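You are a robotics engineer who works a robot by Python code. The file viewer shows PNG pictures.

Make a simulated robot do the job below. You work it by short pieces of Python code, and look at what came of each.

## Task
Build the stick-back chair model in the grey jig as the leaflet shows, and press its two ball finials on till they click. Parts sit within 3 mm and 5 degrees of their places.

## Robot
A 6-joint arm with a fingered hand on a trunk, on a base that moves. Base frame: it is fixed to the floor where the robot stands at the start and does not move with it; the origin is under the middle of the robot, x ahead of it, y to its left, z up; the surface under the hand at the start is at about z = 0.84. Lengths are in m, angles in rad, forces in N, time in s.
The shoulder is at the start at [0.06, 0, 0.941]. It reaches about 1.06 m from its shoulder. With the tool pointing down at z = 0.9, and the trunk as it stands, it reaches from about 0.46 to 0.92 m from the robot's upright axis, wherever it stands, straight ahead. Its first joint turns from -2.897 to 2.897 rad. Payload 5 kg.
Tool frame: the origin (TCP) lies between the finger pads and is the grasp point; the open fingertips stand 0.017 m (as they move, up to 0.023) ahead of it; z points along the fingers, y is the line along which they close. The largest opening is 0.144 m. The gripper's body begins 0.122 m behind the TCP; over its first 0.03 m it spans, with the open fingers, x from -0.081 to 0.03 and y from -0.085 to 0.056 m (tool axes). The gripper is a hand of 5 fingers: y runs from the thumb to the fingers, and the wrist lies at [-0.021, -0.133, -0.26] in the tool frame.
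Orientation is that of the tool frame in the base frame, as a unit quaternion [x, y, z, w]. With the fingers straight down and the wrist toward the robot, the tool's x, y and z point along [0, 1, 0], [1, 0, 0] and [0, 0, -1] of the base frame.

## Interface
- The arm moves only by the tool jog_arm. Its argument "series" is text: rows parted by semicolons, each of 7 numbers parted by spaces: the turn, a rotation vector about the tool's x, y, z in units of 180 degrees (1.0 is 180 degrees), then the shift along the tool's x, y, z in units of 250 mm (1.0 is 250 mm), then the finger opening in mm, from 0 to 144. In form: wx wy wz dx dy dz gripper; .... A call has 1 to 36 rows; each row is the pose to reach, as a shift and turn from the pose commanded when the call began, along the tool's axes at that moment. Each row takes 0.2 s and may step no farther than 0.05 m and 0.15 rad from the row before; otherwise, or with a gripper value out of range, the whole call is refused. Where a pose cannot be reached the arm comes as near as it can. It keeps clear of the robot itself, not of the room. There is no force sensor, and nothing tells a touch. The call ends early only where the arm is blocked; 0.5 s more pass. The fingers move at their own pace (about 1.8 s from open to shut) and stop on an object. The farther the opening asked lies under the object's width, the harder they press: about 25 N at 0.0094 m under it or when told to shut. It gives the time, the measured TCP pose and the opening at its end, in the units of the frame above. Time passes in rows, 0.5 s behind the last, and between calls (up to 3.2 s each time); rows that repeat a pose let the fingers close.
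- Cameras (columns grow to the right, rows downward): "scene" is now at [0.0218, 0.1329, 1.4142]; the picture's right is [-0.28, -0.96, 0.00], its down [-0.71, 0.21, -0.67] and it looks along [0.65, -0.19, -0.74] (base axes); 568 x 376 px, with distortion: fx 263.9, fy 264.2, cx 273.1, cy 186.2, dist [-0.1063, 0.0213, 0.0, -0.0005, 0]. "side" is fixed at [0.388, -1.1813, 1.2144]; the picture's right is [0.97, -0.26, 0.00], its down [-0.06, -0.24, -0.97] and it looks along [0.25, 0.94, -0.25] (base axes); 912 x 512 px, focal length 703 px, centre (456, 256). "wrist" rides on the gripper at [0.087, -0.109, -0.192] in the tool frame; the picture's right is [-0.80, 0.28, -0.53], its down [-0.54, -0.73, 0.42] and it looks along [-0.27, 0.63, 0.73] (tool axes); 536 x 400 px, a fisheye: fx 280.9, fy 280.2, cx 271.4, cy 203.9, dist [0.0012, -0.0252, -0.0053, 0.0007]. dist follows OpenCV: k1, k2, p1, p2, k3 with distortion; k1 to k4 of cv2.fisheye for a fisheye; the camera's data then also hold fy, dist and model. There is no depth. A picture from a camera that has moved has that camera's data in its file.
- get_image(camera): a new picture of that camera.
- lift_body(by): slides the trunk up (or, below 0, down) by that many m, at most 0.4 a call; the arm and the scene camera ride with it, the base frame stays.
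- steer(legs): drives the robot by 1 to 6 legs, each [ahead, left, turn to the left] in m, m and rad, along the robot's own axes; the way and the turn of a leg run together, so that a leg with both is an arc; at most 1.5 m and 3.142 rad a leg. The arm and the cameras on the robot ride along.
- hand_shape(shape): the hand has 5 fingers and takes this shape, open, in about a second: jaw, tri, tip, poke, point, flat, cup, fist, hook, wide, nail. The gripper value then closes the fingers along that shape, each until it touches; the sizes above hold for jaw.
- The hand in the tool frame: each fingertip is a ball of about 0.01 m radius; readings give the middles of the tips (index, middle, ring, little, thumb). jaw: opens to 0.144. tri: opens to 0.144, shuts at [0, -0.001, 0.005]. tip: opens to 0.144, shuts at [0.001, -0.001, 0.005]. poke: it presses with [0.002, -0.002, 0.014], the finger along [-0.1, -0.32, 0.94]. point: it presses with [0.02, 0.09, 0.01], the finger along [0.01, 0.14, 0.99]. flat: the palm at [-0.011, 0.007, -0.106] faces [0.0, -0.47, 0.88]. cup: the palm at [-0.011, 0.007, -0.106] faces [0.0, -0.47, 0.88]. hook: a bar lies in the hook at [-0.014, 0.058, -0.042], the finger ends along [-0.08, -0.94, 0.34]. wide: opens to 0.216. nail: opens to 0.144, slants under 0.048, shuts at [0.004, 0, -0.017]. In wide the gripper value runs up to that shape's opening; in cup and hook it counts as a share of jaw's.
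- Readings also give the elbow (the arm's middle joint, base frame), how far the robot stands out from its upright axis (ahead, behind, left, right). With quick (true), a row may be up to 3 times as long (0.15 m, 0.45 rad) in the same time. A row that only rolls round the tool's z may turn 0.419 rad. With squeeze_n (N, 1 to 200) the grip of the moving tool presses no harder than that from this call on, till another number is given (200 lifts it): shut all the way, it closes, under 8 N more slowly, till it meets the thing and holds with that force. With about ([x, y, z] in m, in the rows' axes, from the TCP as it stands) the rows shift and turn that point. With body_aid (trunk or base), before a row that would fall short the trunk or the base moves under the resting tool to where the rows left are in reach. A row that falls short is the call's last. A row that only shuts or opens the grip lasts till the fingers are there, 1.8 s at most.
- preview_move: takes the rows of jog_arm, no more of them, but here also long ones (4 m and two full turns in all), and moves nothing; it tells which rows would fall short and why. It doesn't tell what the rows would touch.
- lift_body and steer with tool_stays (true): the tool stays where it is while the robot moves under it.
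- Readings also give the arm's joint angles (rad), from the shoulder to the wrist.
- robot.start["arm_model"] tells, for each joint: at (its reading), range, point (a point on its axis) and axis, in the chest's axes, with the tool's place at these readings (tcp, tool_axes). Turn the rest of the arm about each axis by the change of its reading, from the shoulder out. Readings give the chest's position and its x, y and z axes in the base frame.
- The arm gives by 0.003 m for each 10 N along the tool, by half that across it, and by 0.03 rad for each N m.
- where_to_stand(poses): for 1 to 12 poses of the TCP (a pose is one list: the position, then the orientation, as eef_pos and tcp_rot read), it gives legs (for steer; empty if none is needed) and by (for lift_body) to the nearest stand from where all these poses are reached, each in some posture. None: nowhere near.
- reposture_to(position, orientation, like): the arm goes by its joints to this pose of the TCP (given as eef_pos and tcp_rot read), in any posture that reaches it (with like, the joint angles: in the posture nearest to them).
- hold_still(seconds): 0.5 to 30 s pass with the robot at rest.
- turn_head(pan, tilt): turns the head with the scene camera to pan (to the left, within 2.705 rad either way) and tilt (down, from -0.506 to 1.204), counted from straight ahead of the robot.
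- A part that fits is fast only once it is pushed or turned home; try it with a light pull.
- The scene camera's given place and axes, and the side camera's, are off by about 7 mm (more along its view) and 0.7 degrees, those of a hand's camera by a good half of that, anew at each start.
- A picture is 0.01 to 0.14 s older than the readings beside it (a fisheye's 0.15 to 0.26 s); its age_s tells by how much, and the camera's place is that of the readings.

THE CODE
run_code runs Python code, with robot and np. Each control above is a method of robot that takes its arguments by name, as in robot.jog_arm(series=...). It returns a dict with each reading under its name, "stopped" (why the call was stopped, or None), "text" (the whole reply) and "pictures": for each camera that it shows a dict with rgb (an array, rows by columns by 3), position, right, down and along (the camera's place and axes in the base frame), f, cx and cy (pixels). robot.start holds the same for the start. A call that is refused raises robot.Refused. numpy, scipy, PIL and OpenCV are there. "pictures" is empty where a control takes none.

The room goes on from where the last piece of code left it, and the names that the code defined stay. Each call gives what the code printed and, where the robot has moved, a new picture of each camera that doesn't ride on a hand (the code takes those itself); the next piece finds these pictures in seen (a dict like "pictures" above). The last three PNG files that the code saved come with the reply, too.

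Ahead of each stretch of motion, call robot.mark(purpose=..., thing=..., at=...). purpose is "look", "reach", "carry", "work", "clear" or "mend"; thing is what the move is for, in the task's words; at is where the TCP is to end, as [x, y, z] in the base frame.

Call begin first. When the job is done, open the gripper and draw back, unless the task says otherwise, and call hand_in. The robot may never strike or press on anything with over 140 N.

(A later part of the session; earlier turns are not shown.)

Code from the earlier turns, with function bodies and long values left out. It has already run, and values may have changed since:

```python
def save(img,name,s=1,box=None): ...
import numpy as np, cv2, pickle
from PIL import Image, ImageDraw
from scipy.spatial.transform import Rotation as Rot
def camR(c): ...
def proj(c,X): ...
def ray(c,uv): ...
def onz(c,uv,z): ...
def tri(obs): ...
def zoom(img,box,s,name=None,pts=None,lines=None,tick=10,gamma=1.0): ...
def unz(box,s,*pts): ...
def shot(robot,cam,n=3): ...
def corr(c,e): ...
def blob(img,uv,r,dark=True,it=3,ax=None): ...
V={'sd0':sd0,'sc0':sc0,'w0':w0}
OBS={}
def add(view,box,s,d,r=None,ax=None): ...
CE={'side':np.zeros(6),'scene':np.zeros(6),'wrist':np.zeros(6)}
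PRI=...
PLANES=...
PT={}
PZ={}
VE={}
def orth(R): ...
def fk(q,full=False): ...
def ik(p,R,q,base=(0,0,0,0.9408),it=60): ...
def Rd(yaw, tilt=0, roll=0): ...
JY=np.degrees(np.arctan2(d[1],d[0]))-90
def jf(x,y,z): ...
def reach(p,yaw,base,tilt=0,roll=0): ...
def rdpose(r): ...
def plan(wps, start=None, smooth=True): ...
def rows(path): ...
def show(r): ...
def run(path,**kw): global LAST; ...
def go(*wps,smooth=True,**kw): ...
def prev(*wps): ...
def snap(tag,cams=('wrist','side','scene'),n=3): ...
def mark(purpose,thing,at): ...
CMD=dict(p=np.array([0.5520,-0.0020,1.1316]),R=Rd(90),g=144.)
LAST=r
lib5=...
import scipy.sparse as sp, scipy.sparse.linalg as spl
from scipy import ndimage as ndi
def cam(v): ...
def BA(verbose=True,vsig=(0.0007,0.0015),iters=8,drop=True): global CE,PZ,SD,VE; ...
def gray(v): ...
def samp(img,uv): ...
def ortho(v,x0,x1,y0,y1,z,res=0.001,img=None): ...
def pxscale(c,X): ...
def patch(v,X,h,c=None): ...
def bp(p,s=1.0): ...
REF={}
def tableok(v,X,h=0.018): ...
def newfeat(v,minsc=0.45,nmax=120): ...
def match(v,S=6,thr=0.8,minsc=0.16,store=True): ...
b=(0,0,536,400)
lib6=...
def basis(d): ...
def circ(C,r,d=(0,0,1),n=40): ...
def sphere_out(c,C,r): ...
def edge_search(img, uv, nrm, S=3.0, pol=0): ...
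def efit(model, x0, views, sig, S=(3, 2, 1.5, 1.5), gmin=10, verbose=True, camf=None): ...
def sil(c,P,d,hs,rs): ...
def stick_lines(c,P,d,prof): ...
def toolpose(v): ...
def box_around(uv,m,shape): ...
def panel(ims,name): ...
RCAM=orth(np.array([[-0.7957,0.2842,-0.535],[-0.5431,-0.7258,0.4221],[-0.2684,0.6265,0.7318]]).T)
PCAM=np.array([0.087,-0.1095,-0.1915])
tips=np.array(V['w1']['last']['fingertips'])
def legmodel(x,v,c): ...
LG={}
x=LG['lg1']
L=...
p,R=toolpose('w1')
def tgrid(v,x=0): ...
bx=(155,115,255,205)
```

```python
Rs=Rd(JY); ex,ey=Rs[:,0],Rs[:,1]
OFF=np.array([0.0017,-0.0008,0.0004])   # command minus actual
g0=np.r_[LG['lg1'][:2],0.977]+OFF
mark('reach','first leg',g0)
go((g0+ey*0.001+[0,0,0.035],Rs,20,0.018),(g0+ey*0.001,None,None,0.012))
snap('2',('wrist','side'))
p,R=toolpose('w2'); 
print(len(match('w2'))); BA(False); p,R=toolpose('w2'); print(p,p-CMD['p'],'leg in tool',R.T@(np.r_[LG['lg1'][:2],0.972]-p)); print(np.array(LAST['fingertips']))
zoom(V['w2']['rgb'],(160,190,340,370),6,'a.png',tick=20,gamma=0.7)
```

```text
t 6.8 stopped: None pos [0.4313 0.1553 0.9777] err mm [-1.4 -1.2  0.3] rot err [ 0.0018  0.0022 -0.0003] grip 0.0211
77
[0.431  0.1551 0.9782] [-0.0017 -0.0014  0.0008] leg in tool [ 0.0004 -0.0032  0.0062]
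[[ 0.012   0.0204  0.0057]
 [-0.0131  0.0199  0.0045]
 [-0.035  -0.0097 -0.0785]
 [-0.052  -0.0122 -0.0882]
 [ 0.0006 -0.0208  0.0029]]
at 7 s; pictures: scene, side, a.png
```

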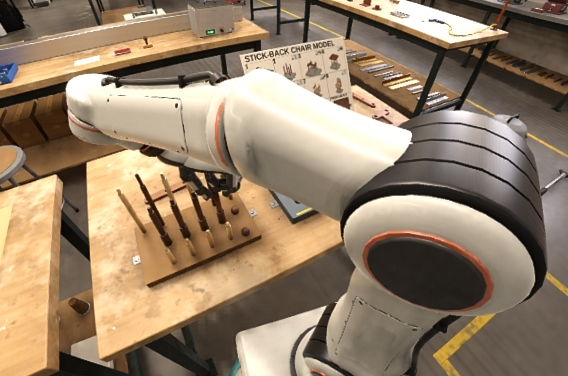

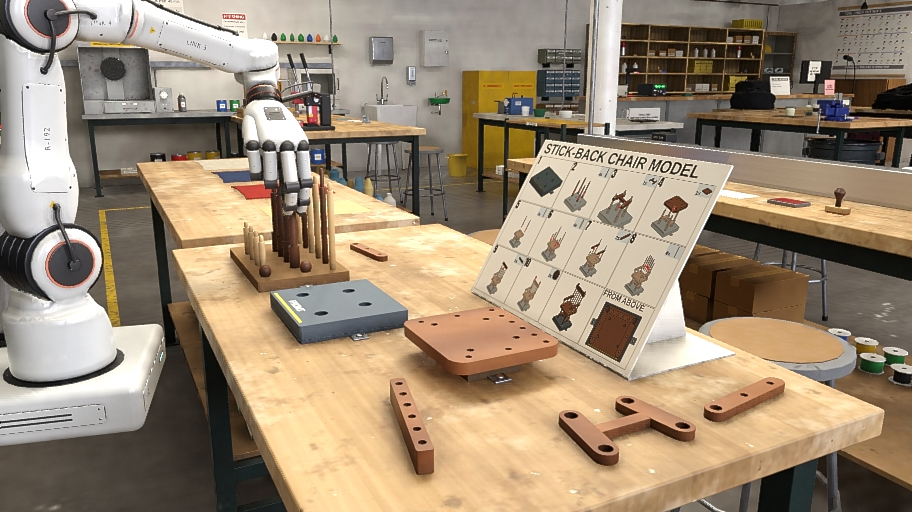

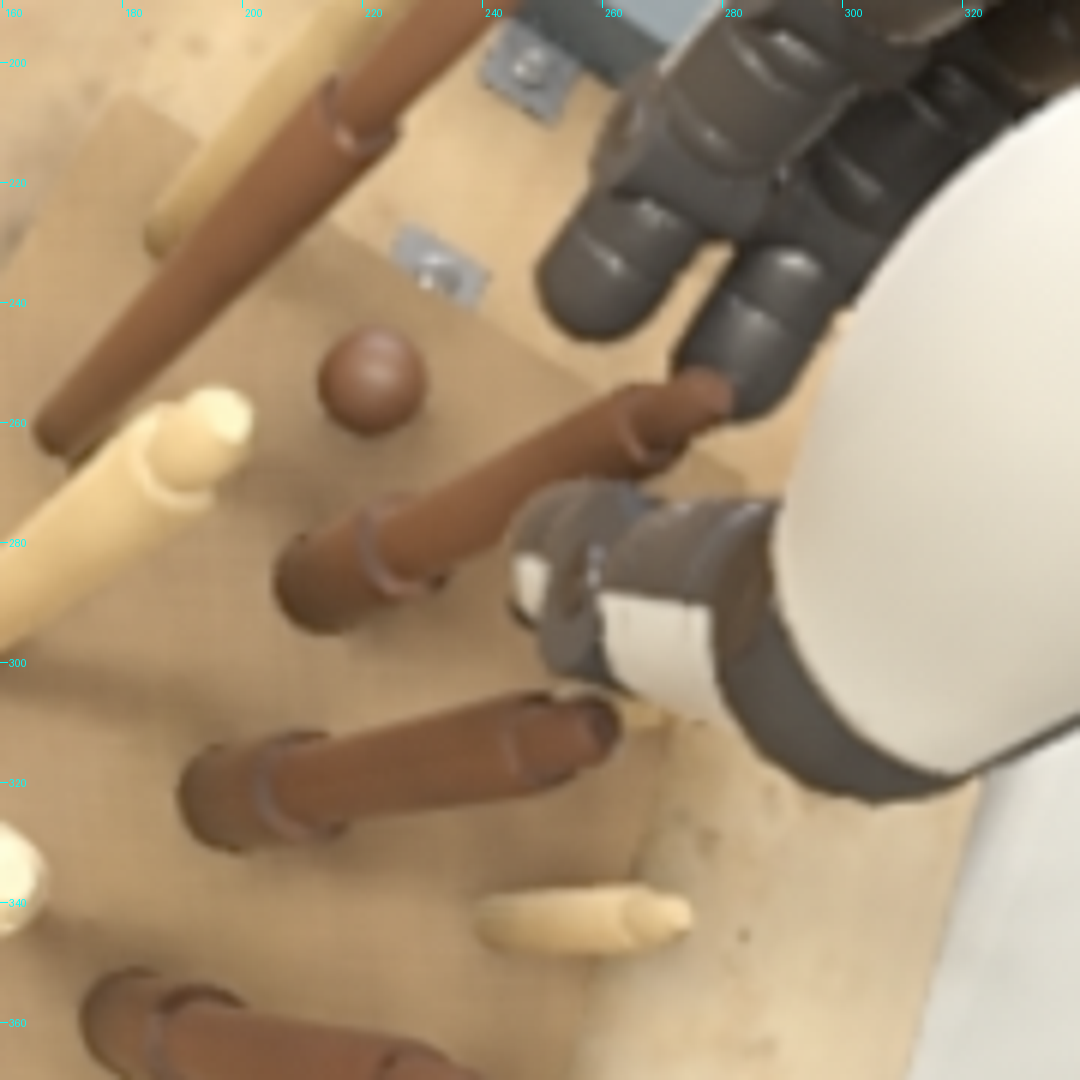

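```python
g1=CMD['p']-ey*0.0052
go((g1,None,9,0.002),(None,None,0,0.01),smooth=False,squeeze_n=8)
print(np.array(LAST['fingertips']))
snap('3',('wrist','side'))
print(len(match('w3'))); BA(False); p,R=toolpose('w3'); print(p,p-CMD['p'])
x=efit(legmodel,LG['lg1'],['w3','sd3'],[.001,.001,.03,.03,.0001,.0001]); print('leg in tool',R.T@(np.r_[x[:2]+x[2:4]*0.114,0.972]-p))
zoom(V['w3']['rgb'],(160,190,340,370),6,'a.png',tick=20,gamma=0.7,lines=stick_lines(cam('w3'),np.r_[x[:2],.858],np.r_[x[2:4],1],[(0,.042,x[4]),(.042,.125,x[5]),(.125,.138,.004)]))
```

```text
t 8.6 stopped: None pos [0.4323 0.1621 0.9777] err mm [0.7 0.5 0.3] rot err [ 0.002   0.0002 -0.0003] grip 0.0086
[[ 0.0122  0.0123  0.0051]
 [-0.012   0.0133  0.0053]
 [-0.0352 -0.0099 -0.0808]
 [-0.0512 -0.0114 -0.091 ]
 [-0.0006 -0.0125  0.0043]]
74
[0.4314 0.1616 0.978 ] [-0.0002  0.      0.0006]
fit [0.4305 0.161  0.0562 0.1173 0.0095 0.0068] sd [0.18 0.51 3.3  7.95 0.08 0.06] n [58, 55] med px 0.26
leg in tool [ 0.008  -0.0114  0.006 ]
at 9 s; pictures: scene, side, a.png
```

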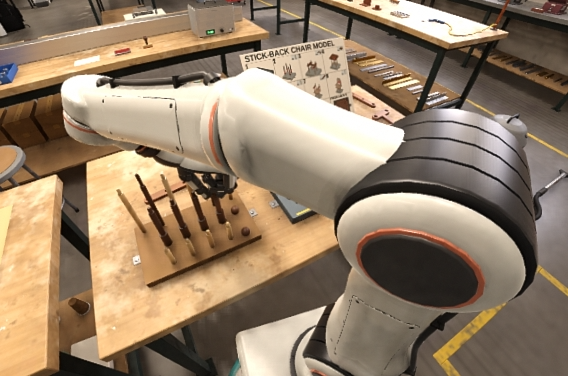

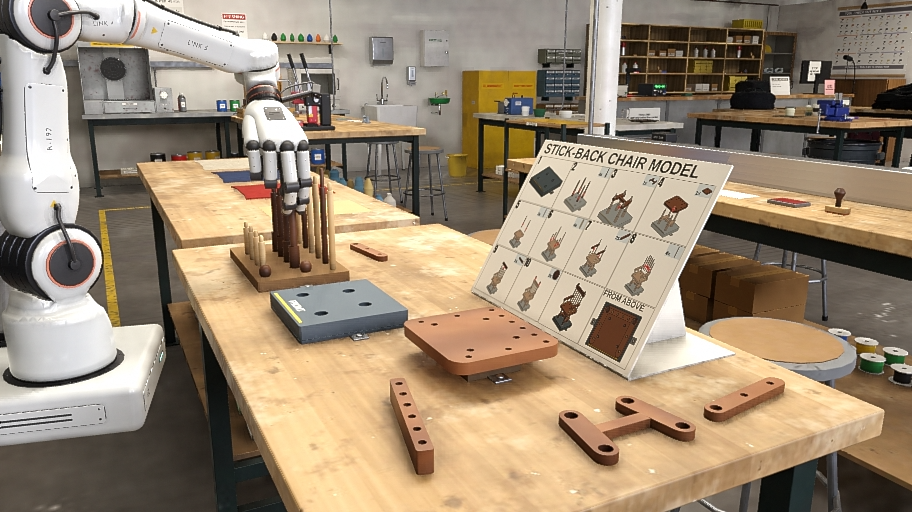

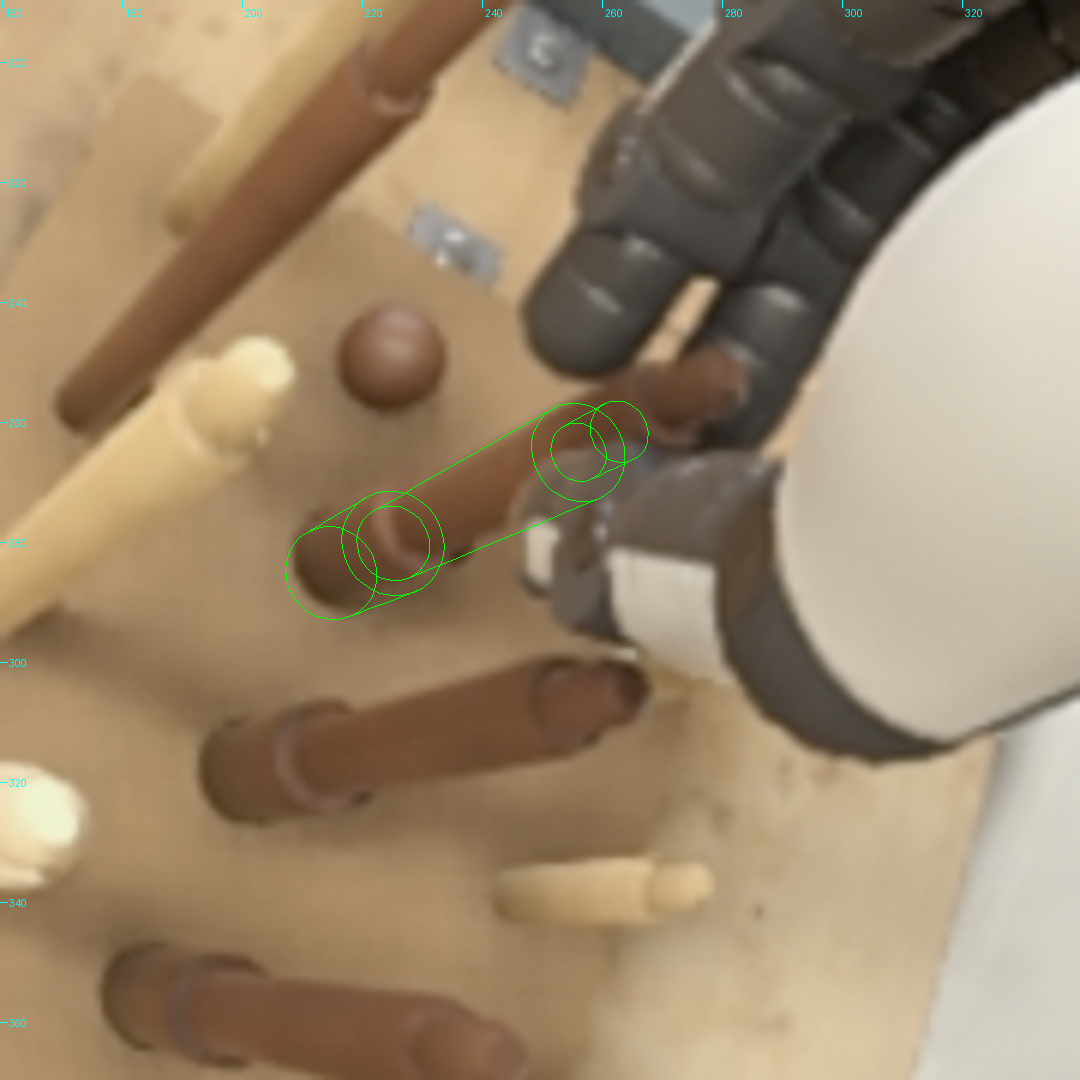

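```python
h=np.r_[PT['jBR'][:2],1.02]-ey*0.003
mark('carry','leg',np.r_[h[:2],0.978])
p0=CMD['p'].copy()
go((p0+[0,0,0.02],None,None,0.01),(p0+[0,0,0.06],None,None,0.02),(np.r_[0.445,0.07,1.04],None,None,0.035),(np.r_[h[:2],1.035],None,None,0.035),(h,None,None,0.01))
print(np.array(LAST['fingertips']))
snap('4')
print(len(match('w4')),newfeat('w4')); match('w0'); match('sc0'); match('sd0'); BA(); p,R=toolpose('w4'); print(p,p-CMD['p'])
zoom(V['w4']['rgb'],(0,0,400,400),3,'a.png',tick=50,pts=[v[0] for k,v in OBS.items() if k[0]=='w4'])
zoom(V['sd4']['rgb'],(310,180,420,330),8,'b.png')
```

```text
t 13.3 stopped: None pos [ 0.5259 -0.1249  1.0199] err mm [ 1.1 -0.5 -0.1] rot err [ 0.004   0.0004 -0.0003] grip 0.0063
[[ 0.012   0.0116  0.0046]
 [-0.0124  0.0124  0.0045]
 [-0.0359 -0.0057 -0.0925]
 [-0.0519 -0.0081 -0.0999]
 [ 0.001  -0.0126  0.0035]]
21 30
cost 160 n 813 jig sd [0.0009 0.0009 0.0027]
side [-0.0009  0.0012  0.0043  0.0005  0.0038 -0.0023] +- [0.0028 0.0027 0.0036 0.0009 0.0021 0.0011]
scene [-0.0023  0.002  -0.0149  0.0065 -0.0017 -0.0006] +- [0.0016 0.0022 0.0026 0.0019 0.0022 0.0022]
wrist [ 0.0012  0.0034 -0.0007  0.0043  0.0008 -0.0053] +- [0.0015 0.0013 0.002  0.0014 0.0014 0.0017]
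{'jig': 0.8662, 'seat': 0.8845, 'crest': 0.8649, 'H': 0.8505, 'arm': 0.8498, 'table': 0.8385, 'rack': 0.8573}
sd0 73 rms 0.28 None []
sc0 112 rms 0.16 [-0.      0.     -0.0001  0.0002 -0.0001 -0.    ] []
w0 136 rms 0.13 [ 0.0001  0.0002  0.0002 -0.0005 -0.0001  0.0003] [('sBR', [0.6, 1.1])]
w1 97 rms 0.09 [-0.0009 -0.0004 -0.     -0.0006 -0.0006  0.0004] []
w2 76 rms 0.09 [ 0.0009 -0.0006 -0.0012  0.0019  0.0007 -0.    ] []
w3 74 rms 0.09 [-0.0001  0.0008  0.0009 -0.001  -0.0003 -0.0006] []
w4 51 rms 0.09 [ 0.0001  0.0001  0.0001  0.0005  0.0004 -0.0006] []
[ 0.5253 -0.1261  1.0184] [ 0.0005 -0.0017 -0.0016]
at 13 s; pictures: scene, side, a.png, b.png
```

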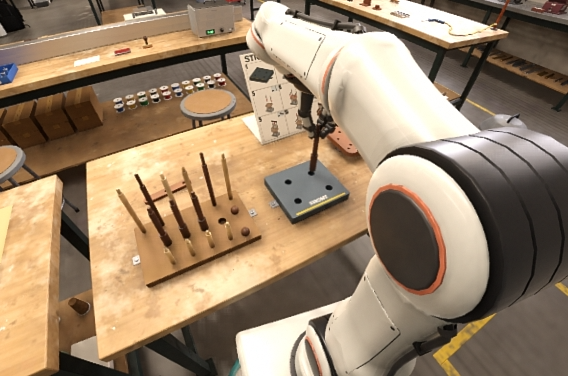

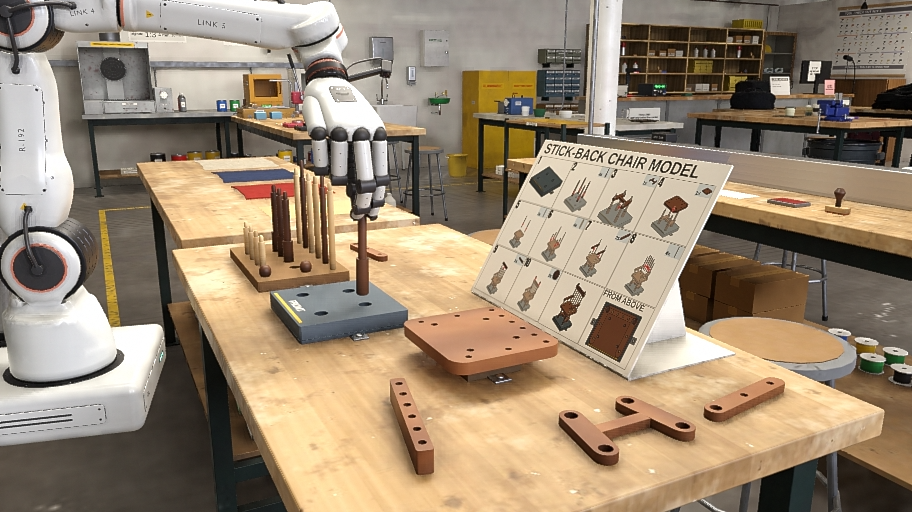

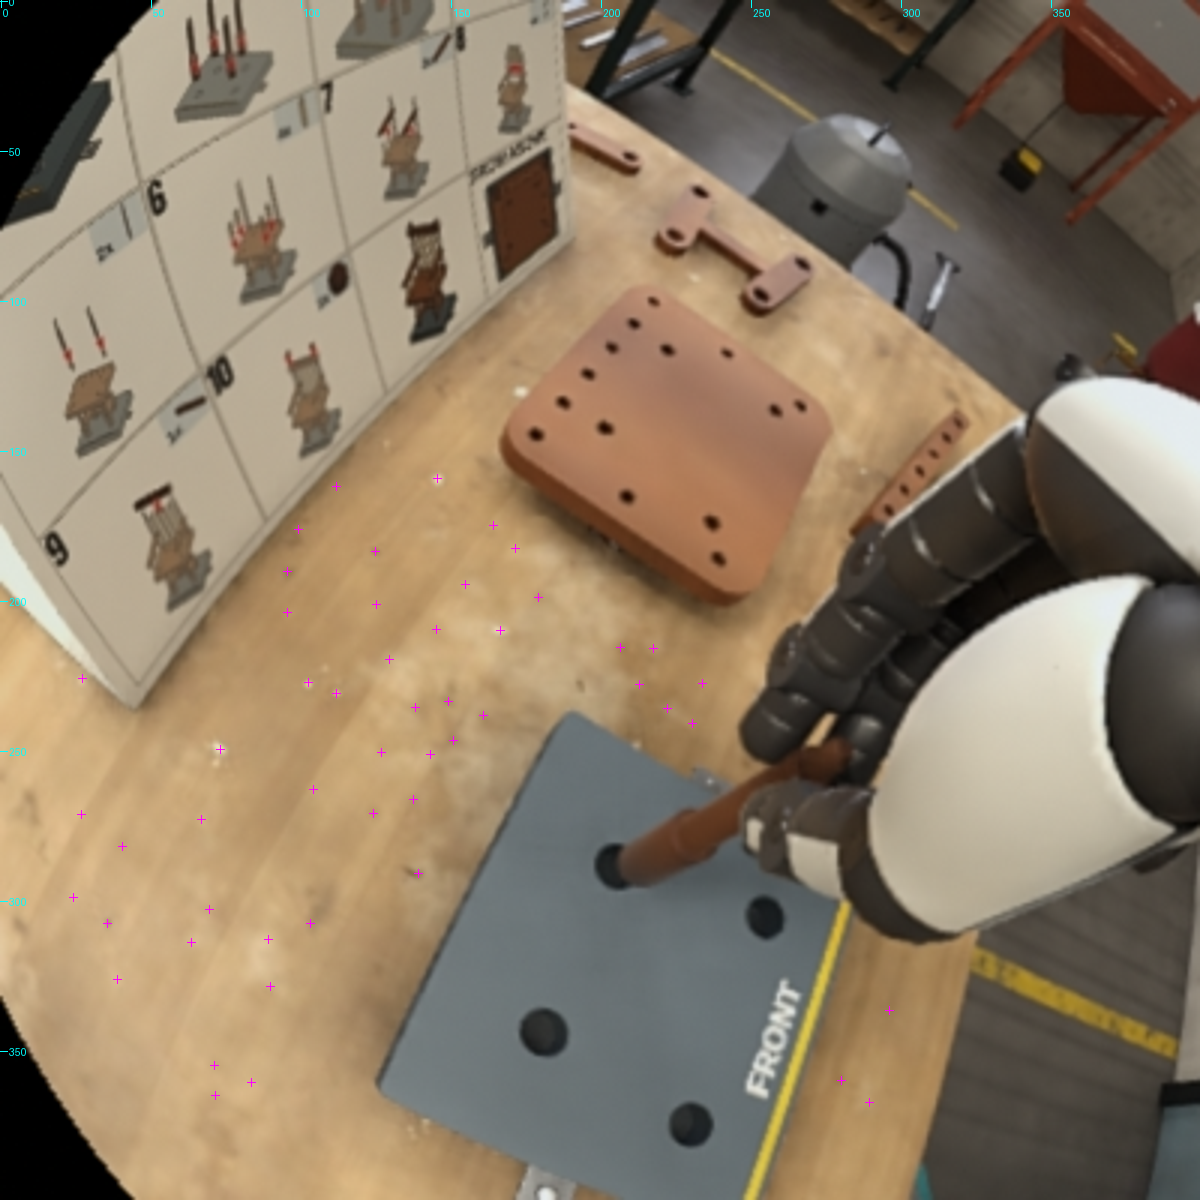

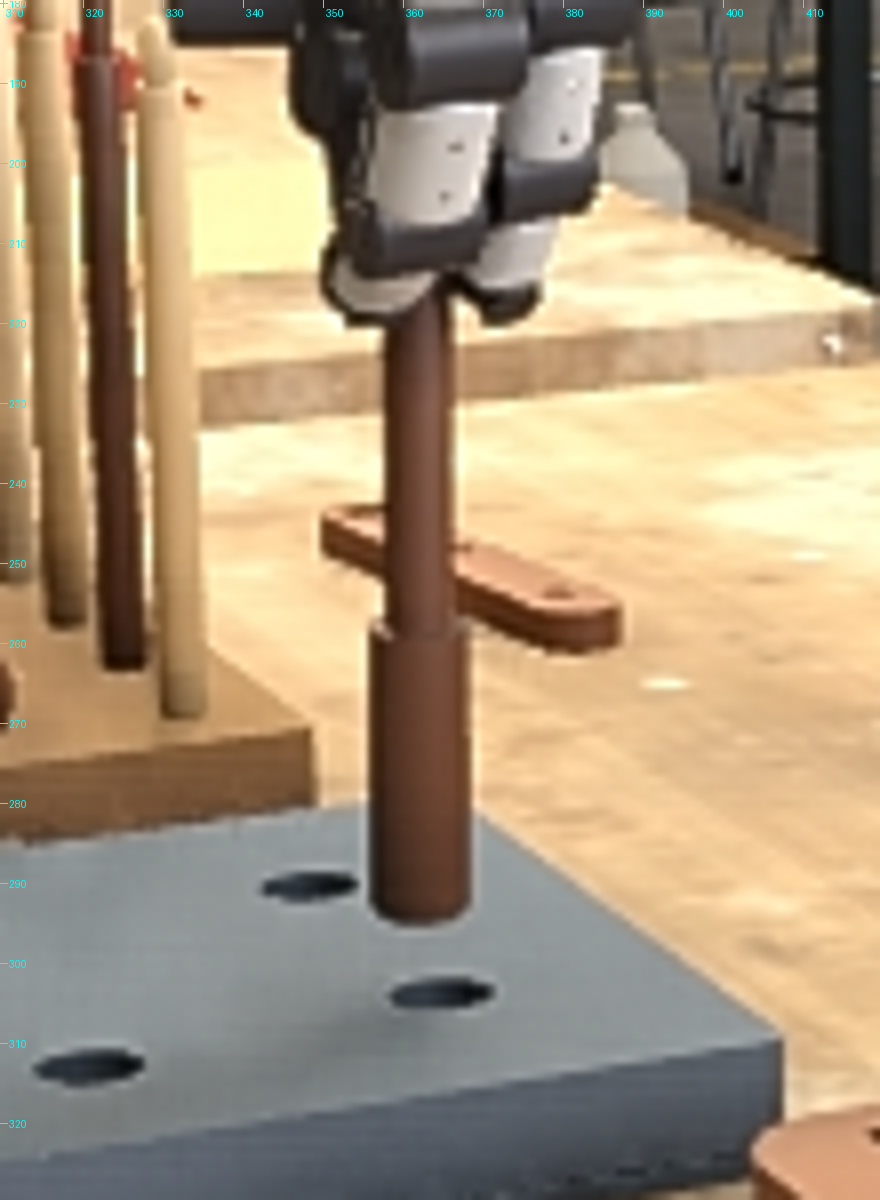

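```python
lib7=r'''
def fit_hole(v,C,r,S=(2.5,1.5,1.2),rs=0.0004,arc=None,sig=0.003):
    t=np.linspace(0,2*np.pi,36,endpoint=False) if arc is None else np.radians(np.linspace(*arc,30))
    e=np.stack([np.cos(t),np.sin(t),0*t],1); tg=np.stack([np.sin(t),-np.cos(t),0*t],1)
    def m(x,v,c):
        X=np.r_[x[:2],C[2]]+x[2]*e; return X,X-tg*1e-4*(-1),1
    m.tang=True
    c=cam(v); X,X2,_=m(np.r_[C[:2],r],v,c); n=proj(c,X2)-proj(c,X); n=np.stack([-n[:,1],n[:,0]],1)
    if ((proj(c,X)-proj(c,C))*n).sum()<0: tg=-tg
    x=efit(m,[C[0],C[1],r],[v],[sig,sig,rs],S=S,verbose=False)
    return np.r_[x[:2],C[2]],x[2],int(EF[v][2].sum())
def addholes(v,names,r,sig=0.15,**kw):
    for n in names:
        C,rr,k=fit_hole(v,PT[n],r,**kw); OBS[(v,n)]=(proj(cam(v),C),sig); print(v,n,np.round((C-PT[n])[:2]*1000,2),'r %.2f'%(rr*1000),k)
def mkstick(segs,ends=(),hide=None):
    # x = bottom point (3), slope (2), radius change; segs: (h0,h1,r); ends: (h,r,sign) far half of an end circle
    def m(x,v,c):
        P=x[:3]; d=np.r_[x[3:5],1]; d/=np.linalg.norm(d); hs=[];rs=[]
        for h0,h1,r in segs:
            h=np.arange(h0,h1,0.002)
            if hide and v in hide:
                for a,b in hide[v]: h=h[(h<a)|(h>b)]
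            hs+=list(h); rs+=[r+x[5]]*len(h)
        X,X2=sil(c,P,d,hs,rs)
        for h,r,sg in ends:
            if hide and v in hide and any(a<=h<=b for a,b in hide[v]): continue
            C=P+h*d; w=C-c['position']; n=np.cross(d,w); n/=np.linalg.norm(n); u=np.cross(n,d)
            u=u*np.sign(-(w@d)*(u@w))*sg if abs(w@d)>1e-9 else u
            t=np.linspace(-0.9,0.9,9)[:,None]; e=np.cos(t)*u+np.sin(t)*n
            X=np.r_[X,C+r*e]; X2=np.r_[X2,C+(r+1e-3)*e+sg*d*1e-3*np.cos(t)]
        return X,X2,0
    return m
def showstick(x,prof,views,name='a.png',H=900,extra=None,m=14):
    ims=[]; d=np.r_[x[3:5],1]; d/=np.linalg.norm(d)
    for v in views:
        L=stick_lines(cam(v),x[:3],d,prof)
        if extra: L+=[proj(cam(v),e) for e in extra]
        bx=box_around(np.concatenate(L),m,V[v]['rgb'].shape); s=int(max(2,min(H/(bx[3]-bx[1]),800/(bx[2]-bx[0]),12)))
        ims.append(zoom(V[v]['rgb'],bx,s,lines=L,gamma=0.75,tick=20))
    panel(ims,name)
'''
open('lib7.py','w').write(lib7); exec(lib7)
JH=['jFL','jFR','jBL','jBR']
addholes('w4',['jFL','jFR','jBL'],0.0105); addholes('w0',['jFL','jFR','jBL'],0.0105); addholes('w1',['jFR','jBR','jBL'],0.0105); addholes('sc0',JH,0.0105,sig=0.2); addholes('sd0',JH,0.0105,sig=0.2)
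SH=PLANES['seat']
for n in SH: OBS[('w4',n)]=(blob(V['w4']['rgb'],proj(cam('w4'),PT[n]),3.6,ax=3.2),0.2)
OBS.pop(('w0','sBR'))
addholes('w4',['h1','h2','h3','h4'],0.008,sig=0.3)
match('sc4'); addholes('sc4',['jFL','jFR','jBL'],0.0105,sig=0.2)
BA()
for n in JH: print(n,PT[n])
```

```text
w4 jFL [-0.23  0.39] r 10.17 36
w4 jFR [0.2  0.27] r 10.02 36
w4 jBL [-0.19  0.23] r 10.15 36
w0 jFL [-0.36  0.09] r 10.07 36
w0 jFR [-0.14 -0.07] r 9.98 36
w0 jBL [-0.38  0.06] r 10.08 36
w1 jFR [0.45 0.39] r 9.55 36
w1 jBR [-0.07 -0.41] r 9.67 36
w1 jBL [-0.02 -0.19] r 9.84 36
sc0 jFL [0.22 0.28] r 9.77 36
sc0 jFR [ 0.66 -0.44] r 9.79 36
sc0 jBL [ 0.58 -0.12] r 9.41 36
sc0 jBR [-0.08 -0.11] r 9.69 36
sd0 jFL [-0.39  0.23] r 9.85 36
sd0 jFR [-0.15  0.54] r 10.04 36
sd0 jBL [-0.14  0.49] r 9.89 36
sd0 jBR [-0.14  0.5 ] r 9.92 36
w4 h1 [0.5  0.33] r 6.64 36
w4 h2 [0.46 0.12] r 7.15 36
w4 h3 [-0.13  0.51] r 6.89 36
w4 h4 [0.25 0.07] r 7.11 36
sc4 jFL [-0.1   0.16] r 9.85 36
sc4 jFR [ 0.52 -0.51] r 9.75 36
sc4 jBL [ 0.28 -0.03] r 9.45 36
cost 178 n 985 jig sd [0.0008 0.0008 0.0027]
side [-0.0004  0.001   0.0045  0.0005  0.0034 -0.002 ] +- [0.0027 0.0027 0.0033 0.0008 0.002  0.001 ]
scene [-0.0024  0.0024 -0.0147  0.0073 -0.0016 -0.0005] +- [0.0015 0.0021 0.0025 0.0015 0.0019 0.0019]
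wrist [ 0.0013  0.0033 -0.0007  0.0044  0.001  -0.0053] +- [0.0015 0.0012 0.002  0.0014 0.0013 0.0017]
{'jig': 0.8666, 'seat': 0.8848, 'crest': 0.8652, 'H': 0.8507, 'arm': 0.85, 'table': 0.8388, 'rack': 0.8576}
sd0 72 rms 0.17 None []
sc0 112 rms 0.16 [-0.0001 -0.0001 -0.0001 -0.      0.0001 -0.0001] []
w0 135 rms 0.11 [ 0.0001  0.0002  0.0003 -0.0006 -0.0003 -0.    ] []
w1 98 rms 0.09 [-0.0009 -0.0004 -0.     -0.0004 -0.0004  0.0006] []
w2 76 rms 0.09 [ 0.0009 -0.0006 -0.0012  0.002   0.0007  0.0001] []
w3 74 rms 0.10 [-0.0002  0.0008  0.0009 -0.0009 -0.0003 -0.0005] []
w4 72 rms 0.09 [ 0.0002  0.0001  0.      0.0003  0.0003 -0.0007] []
sc4 66 rms 0.13 [ 0.0001  0.0002  0.      0.0003 -0.0001  0.0001] []
jFL [ 0.434  -0.0525  0.8666]
jFR [ 0.4556 -0.1544  0.8666]
jBL [ 0.5092 -0.049   0.8666]
jBR [ 0.5255 -0.1275  0.8666]
at 13 s; pictures: none, as the robot has not moved
```

```python
p,R=toolpose('w4'); print(p,p-CMD['p'])
LEGP=[(0,.002,.0082),(.002,.058,.0097),(.058,.141,.0068),(.141,.154,.004)]
m=mkstick([(.004,.055,.0097),(.062,.115,.0068)],[(0.0005,.0088,-1)],hide={'w4':[(.09,.2)],'sc4':[(.09,.2)]})
x=efit(m,[p[0]-.003,p[1]-.003,0.883,0.02,0,0],['w4','sd4','sc4'],[.005,.005,.005,.05,.05,.0003],S=(4,3,2,1.5))
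print('hole',PT['jBR'],'bottom - hole',(x[:3]-PT['jBR'])*1000)
d=np.r_[x[3:5],1]; print('axis at pads in tool',R.T@(x[:3]+d*(p[2]-.005-x[2])-p))
showstick(x,LEGP,['w4','sd4','sc4'],extra=[circ(PT['jBR'],.0105)])
```

```text
[ 0.5253 -0.1261  1.0185] [ 0.0005 -0.0017 -0.0015]
fit [ 0.5217 -0.1273  0.8833  0.0281 -0.0116 -0.0001] sd [0.07 0.15 0.18 1.22 3.07 0.03] n [88, 115, 89] med px 0.15
hole [ 0.5255 -0.1275  0.8666] bottom - hole [-3.8427  0.251  16.6916]
axis at pads in tool [-0.0005  0.0027  0.005 ]
at 13 s; pictures: a.png
```

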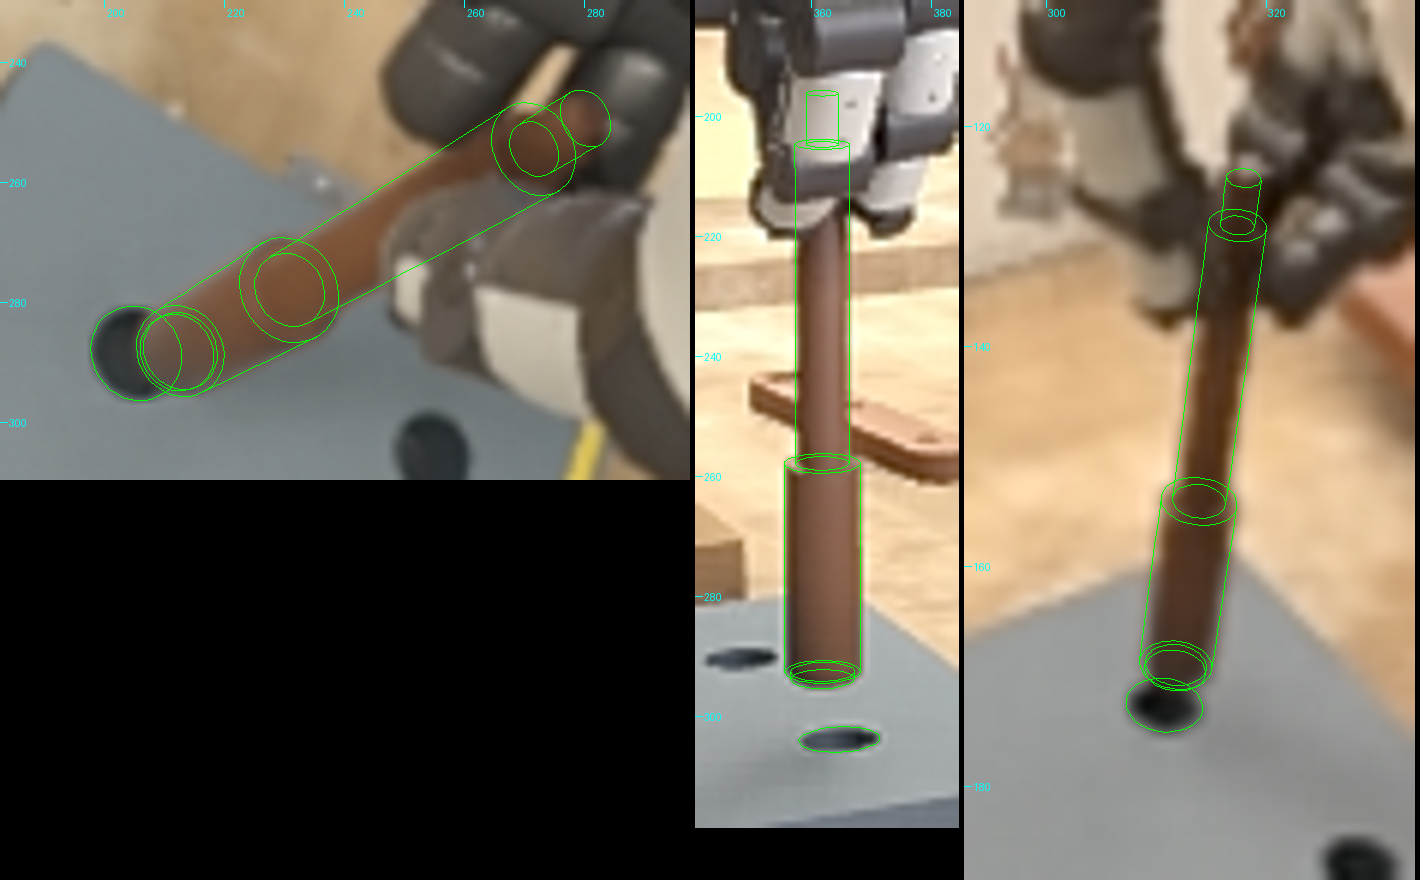

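```python
def align(v,P,d,T,dyaw=0):
    p,R=toolpose(v); d=np.asarray(d,float)/np.linalg.norm(d); ax=np.cross(d,[0,0,1]); s=np.linalg.norm(ax)
    Rc=Rot.from_euler('z',dyaw).as_matrix()@Rot.from_rotvec(ax/max(s,1e-9)*np.arcsin(s)).as_matrix()
    c=V[v]['cmd']; return c['p']+np.asarray(T)-(p+Rc@(np.asarray(P)-p)),Rc@c['R']
pn,Rn=align('w4',x[:3],np.r_[x[3:5],1],PT['jBR']+[0,0,0.004])
print(pn-CMD['p'])
go((pn+[0,0,0.006],Rn,None,0.004),(pn,None,None,0.003),smooth=False)
snap('5'); match('w5'); match('sc5'); addholes('w5',['jFL','jFR','jBL'],0.0101); addholes('sc5',['jFL','jFR','jBL'],0.0097,sig=0.2); BA(False)
p,R=toolpose('w5'); print(p,p-CMD['p'])
m=mkstick([(.004,.055,.0097),(.062,.115,.0068)],[],hide={'w5':[(.09,.2)],'sc5':[(.09,.2)]})
x=efit(m,[*PT['jBR'][:2],p[2]-0.1352,0.0,0,0],['w5','sd5','sc5'],[.005,.005,.0001,.05,.05,.0003],S=(3,2,1.5))
print('bottom - hole',(x[:3]-PT['jBR'])*1000)
showstick(x,LEGP,['w5','sd5','sc5'],extra=[circ(PT['jBR'],.0105)])
```

```text
[ 0.      0.0013 -0.0127]
t 14.4 stopped: None pos [ 0.5253 -0.1229  1.0074] err mm [0.5 0.1 0.1] rot err [ 0.0023  0.001  -0.0003] grip 0.007
w5 jFL [0.08 0.91] r 10.07 36
w5 jFR [-0.43  1.17] r 9.99 36
w5 jBL [-0.46  0.88] r 10.11 36
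sc5 jFL [0.18 0.17] r 9.70 36
sc5 jFR [ 0.34 -0.53] r 9.64 36
sc5 jBL [ 0.36 -0.01] r 9.29 36
[ 0.5246 -0.1243  1.007 ] [-0.0002 -0.0013 -0.0003]
fit [ 0.5303 -0.1271  0.8718 -0.0476 -0.001  -0.0002] sd [0.08 0.19 0.1  1.33 3.43 0.03] n [80, 106, 80] med px 0.15
bottom - hole [4.8457 0.1807 5.3153]
at 14 s; pictures: scene, side, a.png
```

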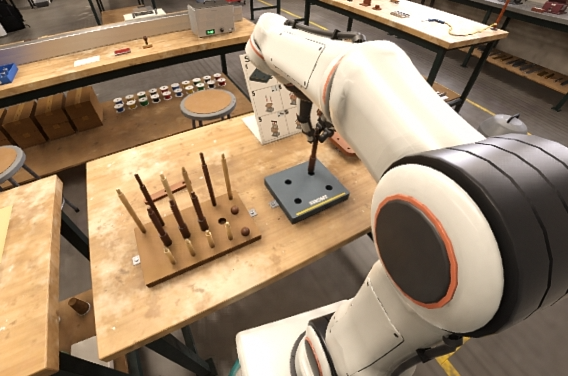

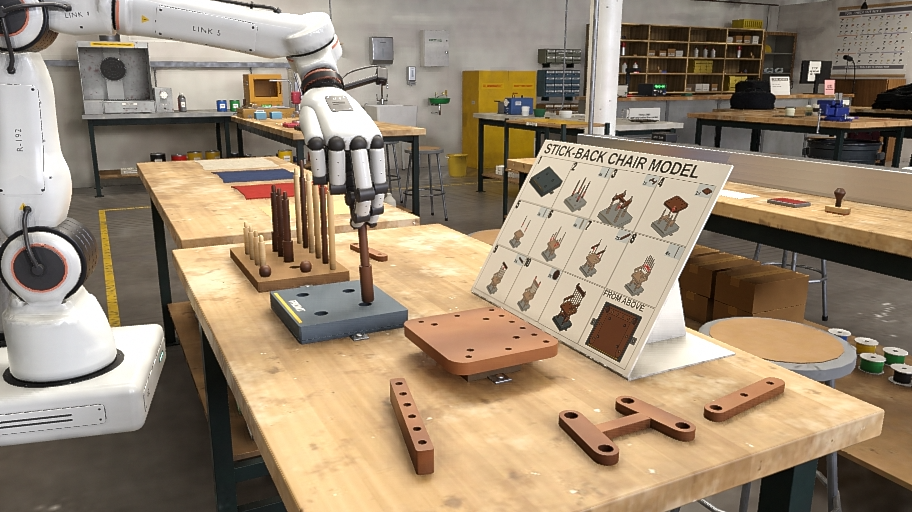

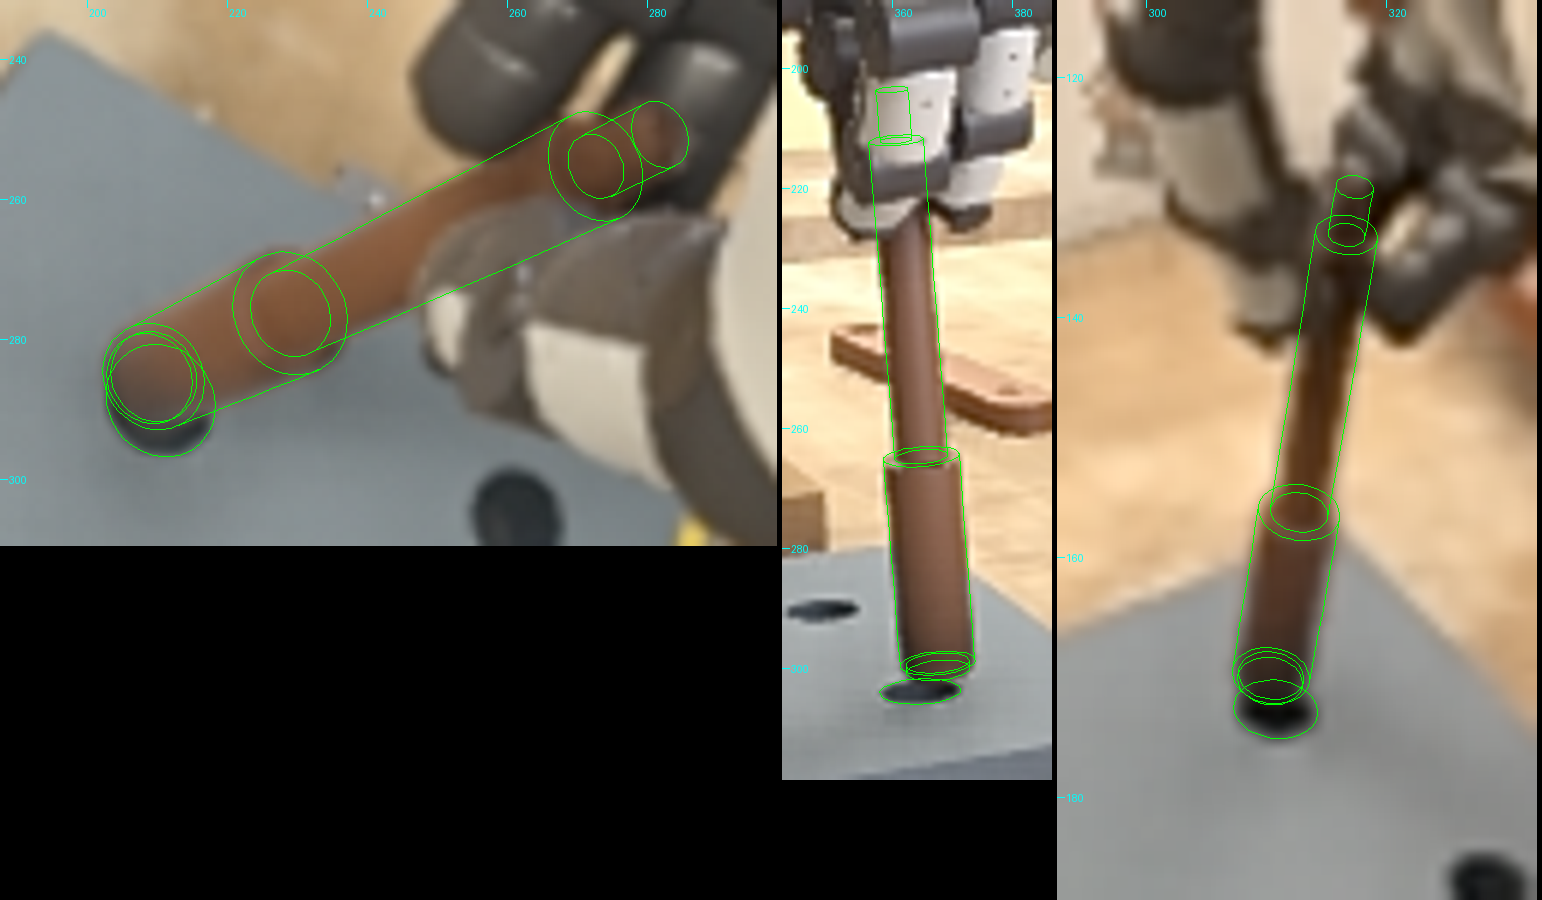

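```python
print(LAST['text'])
for i in range(4):
    V['sdx']=shot(robot,'side',1)
    xx=efit(m,x,['sdx'],[.005,.0001,.0001,.05,.0001,.0003],S=(5,3,2,1.5))
r=robot.hold_still(seconds=0.5); print(r['time'],r['grip_width'],r['fingertips'])
for i in range(2):
    V['sdx']=shot(robot,'side',1)
    xx=efit(m,x,['sdx'],[.005,.0001,.0001,.05,.0001,.0003],S=(5,3,2,1.5))
```

```text
time: 14.4
eef_pos: [0.5253, -0.1229, 1.0074]
tcp_rot: [0.995, 0.101, 0.013, 0.006]
grip_width: 0.007
shape: tri
fingertips: [[0.012, 0.0116, 0.0046], [-0.0124, 0.0124, 0.0045], [-0.0359, -0.0057, -0.0925], [-0.0519, -0.0081, -0.0999], [0.0002, -0.0129, 0.0043]]
joint angles: [-0.012, -0.117, 0.0, 1.861, -1.122, 1.543, 1.091]
elbow: [0.0573, -0.0014, 1.2982]
joints allow a turn about the tool's z of: [1.396, -2.967]
trunk travel left (down, up): [-0.35, 0.24]
robot x, y, heading: [0.0024, 0.0014, 0.001]
stands out: [0.596, 0.319, 0.319, 0.319]
chest position: [0.0004, 0.0007, 0.9411]
chest axes: [[1.0, 0.0, -0.0006], [0.0, 1.0, -0.0003], [0.0006, 0.0003, 1.0]]
head pan, tilt: [-0.281, 0.834]
fit [ 0.5303 -0.1271  0.8718 -0.0478 -0.001  -0.0001] sd [0.1  0.1  0.1  1.43 0.1  0.05] n [106] med px 0.14
fit [ 0.5303 -0.1271  0.8718 -0.0477 -0.001  -0.0001] sd [0.1  0.1  0.1  1.43 0.1  0.05] n [106] med px 0.13
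fit [ 0.5303 -0.1271  0.8718 -0.0478 -0.001  -0.0001] sd [0.1  0.1  0.1  1.43 0.1  0.05] n [106] med px 0.13
fit [ 0.5303 -0.1271  0.8718 -0.0477 -0.001  -0.0001] sd [0.1  0.1  0.1  1.43 0.1  0.05] n [105] med px 0.14
14.9 0.007 [[0.012, 0.0116, 0.0046], [-0.0124, 0.0124, 0.0045], [-0.0359, -0.0057, -0.0925], [-0.0519, -0.0081, -0.0999], [0.0002, -0.0129, 0.0043]]
fit [ 0.5301 -0.1271  0.8718 -0.0476 -0.001  -0.0001] sd [0.1  0.1  0.1  1.42 0.1  0.05] n [106] med px 0.14
fit [ 0.5301 -0.1271  0.8718 -0.0477 -0.001  -0.0001] sd [0.1  0.1  0.1  1.42 0.1  0.05] n [106] med px 0.14
at 15 s; pictures: scene, side
```

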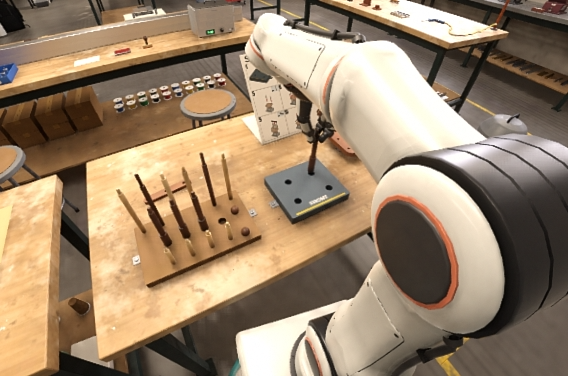

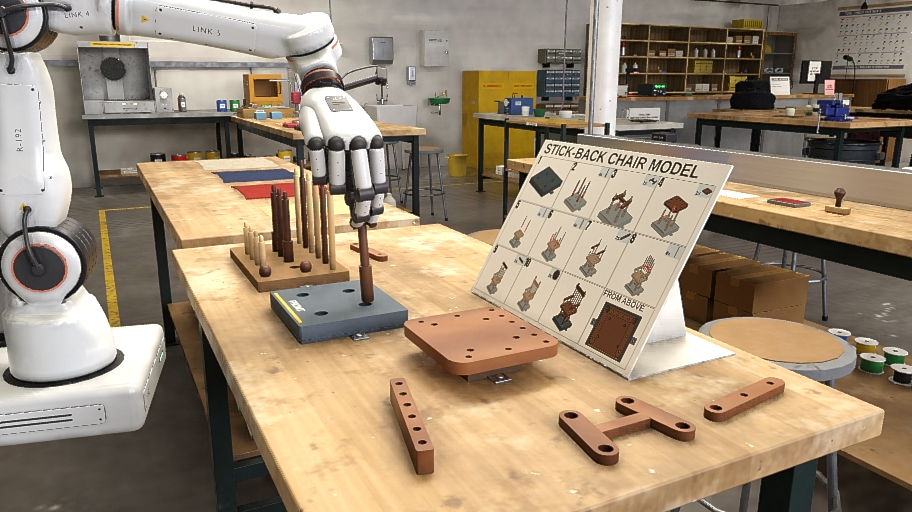

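```python
pn,Rn=align('w5',x[:3],np.r_[x[3:5],1],PT['jBR']+[0,0,0.002])
print(pn-CMD['p'])
go((pn,Rn,None,0.002),smooth=False)
print(LAST['fingertips'])
def loc(tag,holes=(),cams=('wrist','side','scene'),r=(0.0101,0.0097)):
    snap(tag,cams); out=[]
    for v in ['w'+tag,'sc'+tag]:
        if v in V:
            out.append(len(match(v,S=8)))
    BA(False,iters=3)
    for v,rr in zip(['w'+tag,'sc'+tag],r):
        if v in V:
            for n in holes:
                C,_,k=fit_hole(v,PT[n],rr)
                if np.linalg.norm(C-PT[n])<0.0015: OBS[(v,n)]=(proj(cam(v),C),0.15 if v[0]=='w' else 0.25)
    if holes: BA(False,iters=3)
    p,R=toolpose('w'+tag); print('matches',out,'tcp',p,'act-cmd',np.round((p-CMD['p'])*1000,1),np.round(Rot.from_matrix(R@CMD['R'].T).as_rotvec(),4)); return p,R
p,R=loc('6',['jFL','jFR','jBL'])
m=mkstick([(.004,.055,.0097),(.062,.115,.0068)],[],hide={'w6':[(.09,.2)],'sc6':[(.09,.2)]})
x=efit(m,[*PT['jBR'][:2],p[2]-0.1352,0.0,0,0],['w6','sd6','sc6'],[.005,.005,.0001,.05,.05,.0003],S=(4,3,2,1.5))
print('bottom - hole',(x[:3]-PT['jBR'])*1000)
showstick(x,LEGP,['w6','sd6','sc6'],extra=[circ(PT['jBR'],.0105)])
```

```text
[ 0.0016 -0.     -0.0032]
t 15.8 stopped: None pos [ 0.5266 -0.1225  1.0031] err mm [ 0.2  0.6 -1. ] rot err [-0.0033 -0.001  -0.0006] grip 0.007
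[[0.012, 0.0116, 0.0046], [-0.0124, 0.0124, 0.0045], [-0.0359, -0.0057, -0.0925], [-0.0519, -0.0081, -0.0999], [0.0002, -0.0129, 0.0043]]
matches [47, 62] tcp [ 0.5258 -0.1233  1.0024] act-cmd [-0.6 -0.2 -1.8] [-0.0021 -0.0024 -0.0013]
fit [ 0.5258 -0.1274  0.8672 -0.0021  0.0103 -0.0002] sd [0.08 0.19 0.1  1.36 3.48 0.03] n [79, 106, 80] med px 0.16
bottom - hole [ 0.1438 -0.1737  0.4484]
at 16 s; pictures: scene, side, a.png
```

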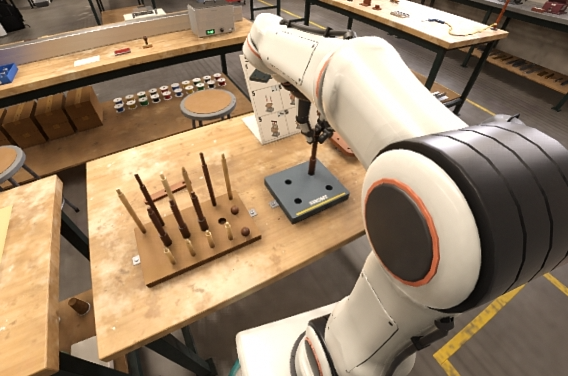

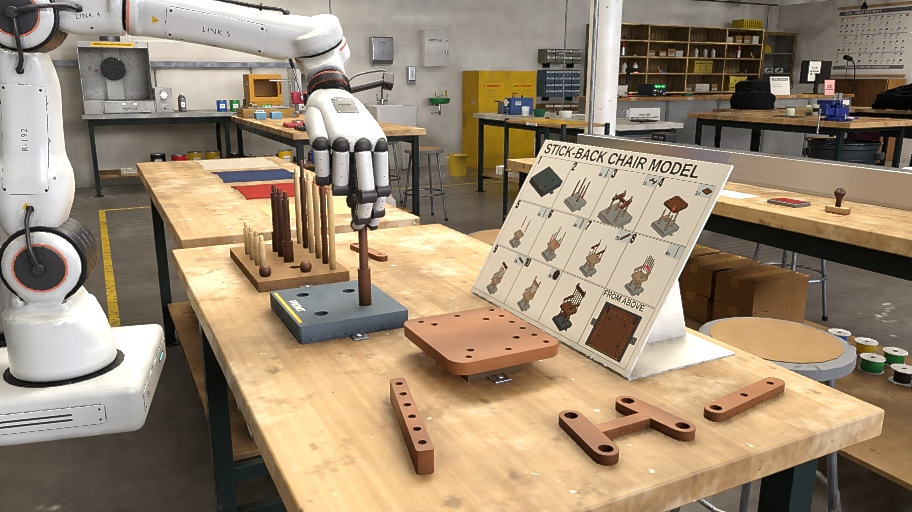

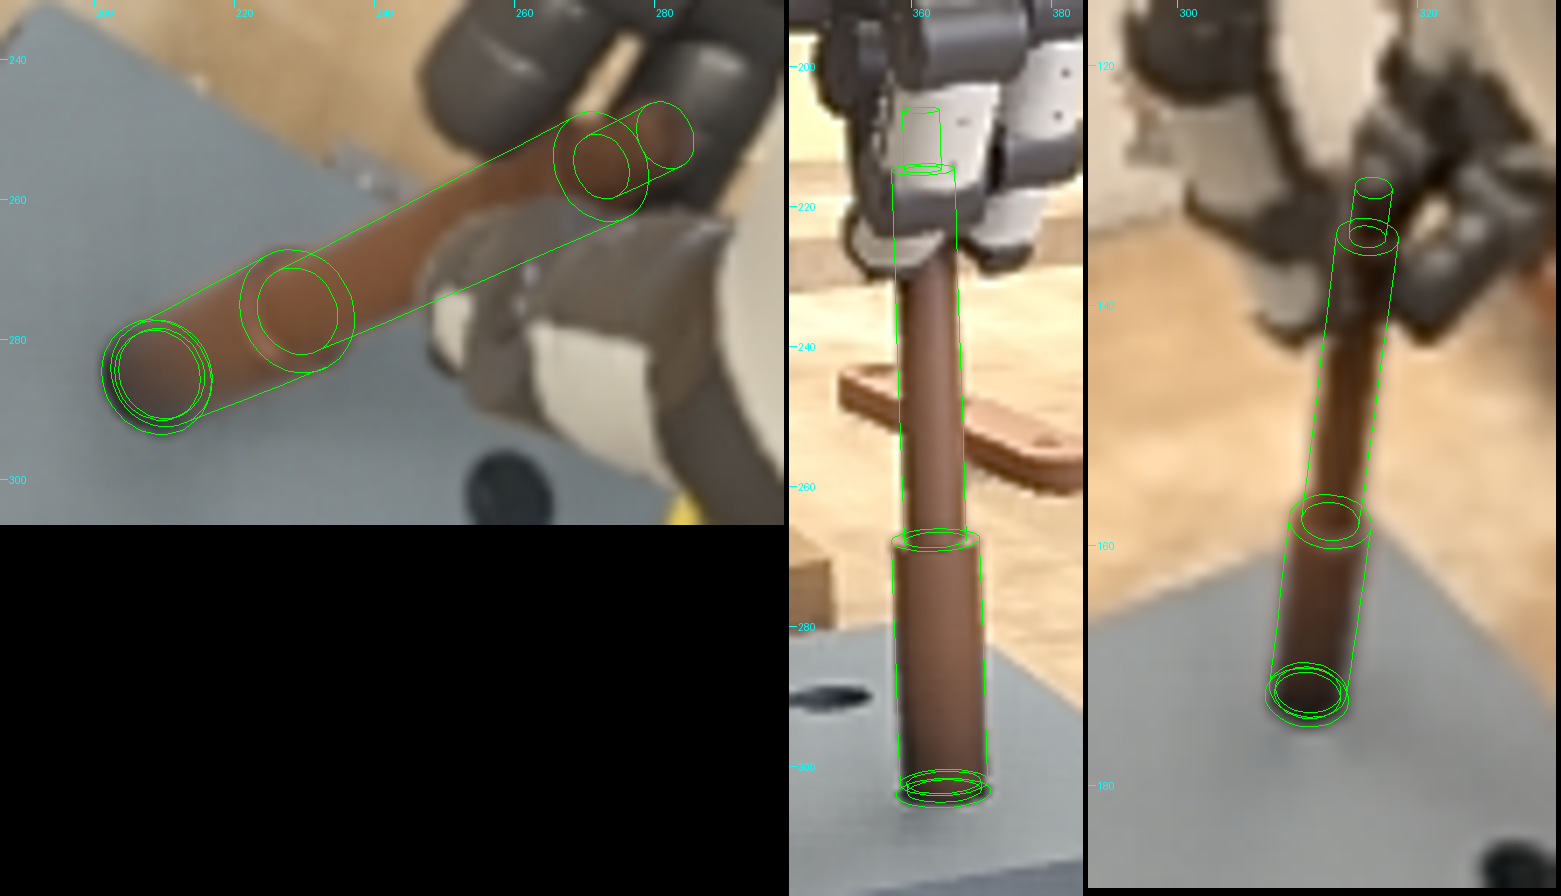

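```python
ims=[]
for v,n in [('w4','jBL'),('w4','jFL'),('w0','jFL')]:
    uv=proj(cam(v),PT[n]); bx=box_around(uv,14,(400,536))
    ims.append(zoom(V[v]['rgb']*2.2,bx,18,gamma=0.8,tick=0,lines=[proj(cam(v),circ(PT[n]-[0,0,dz],.0103)) for dz in (0,0.018,0.024)]))
panel(ims,'a.png')
```

```text
at 16 s; pictures: a.png
```

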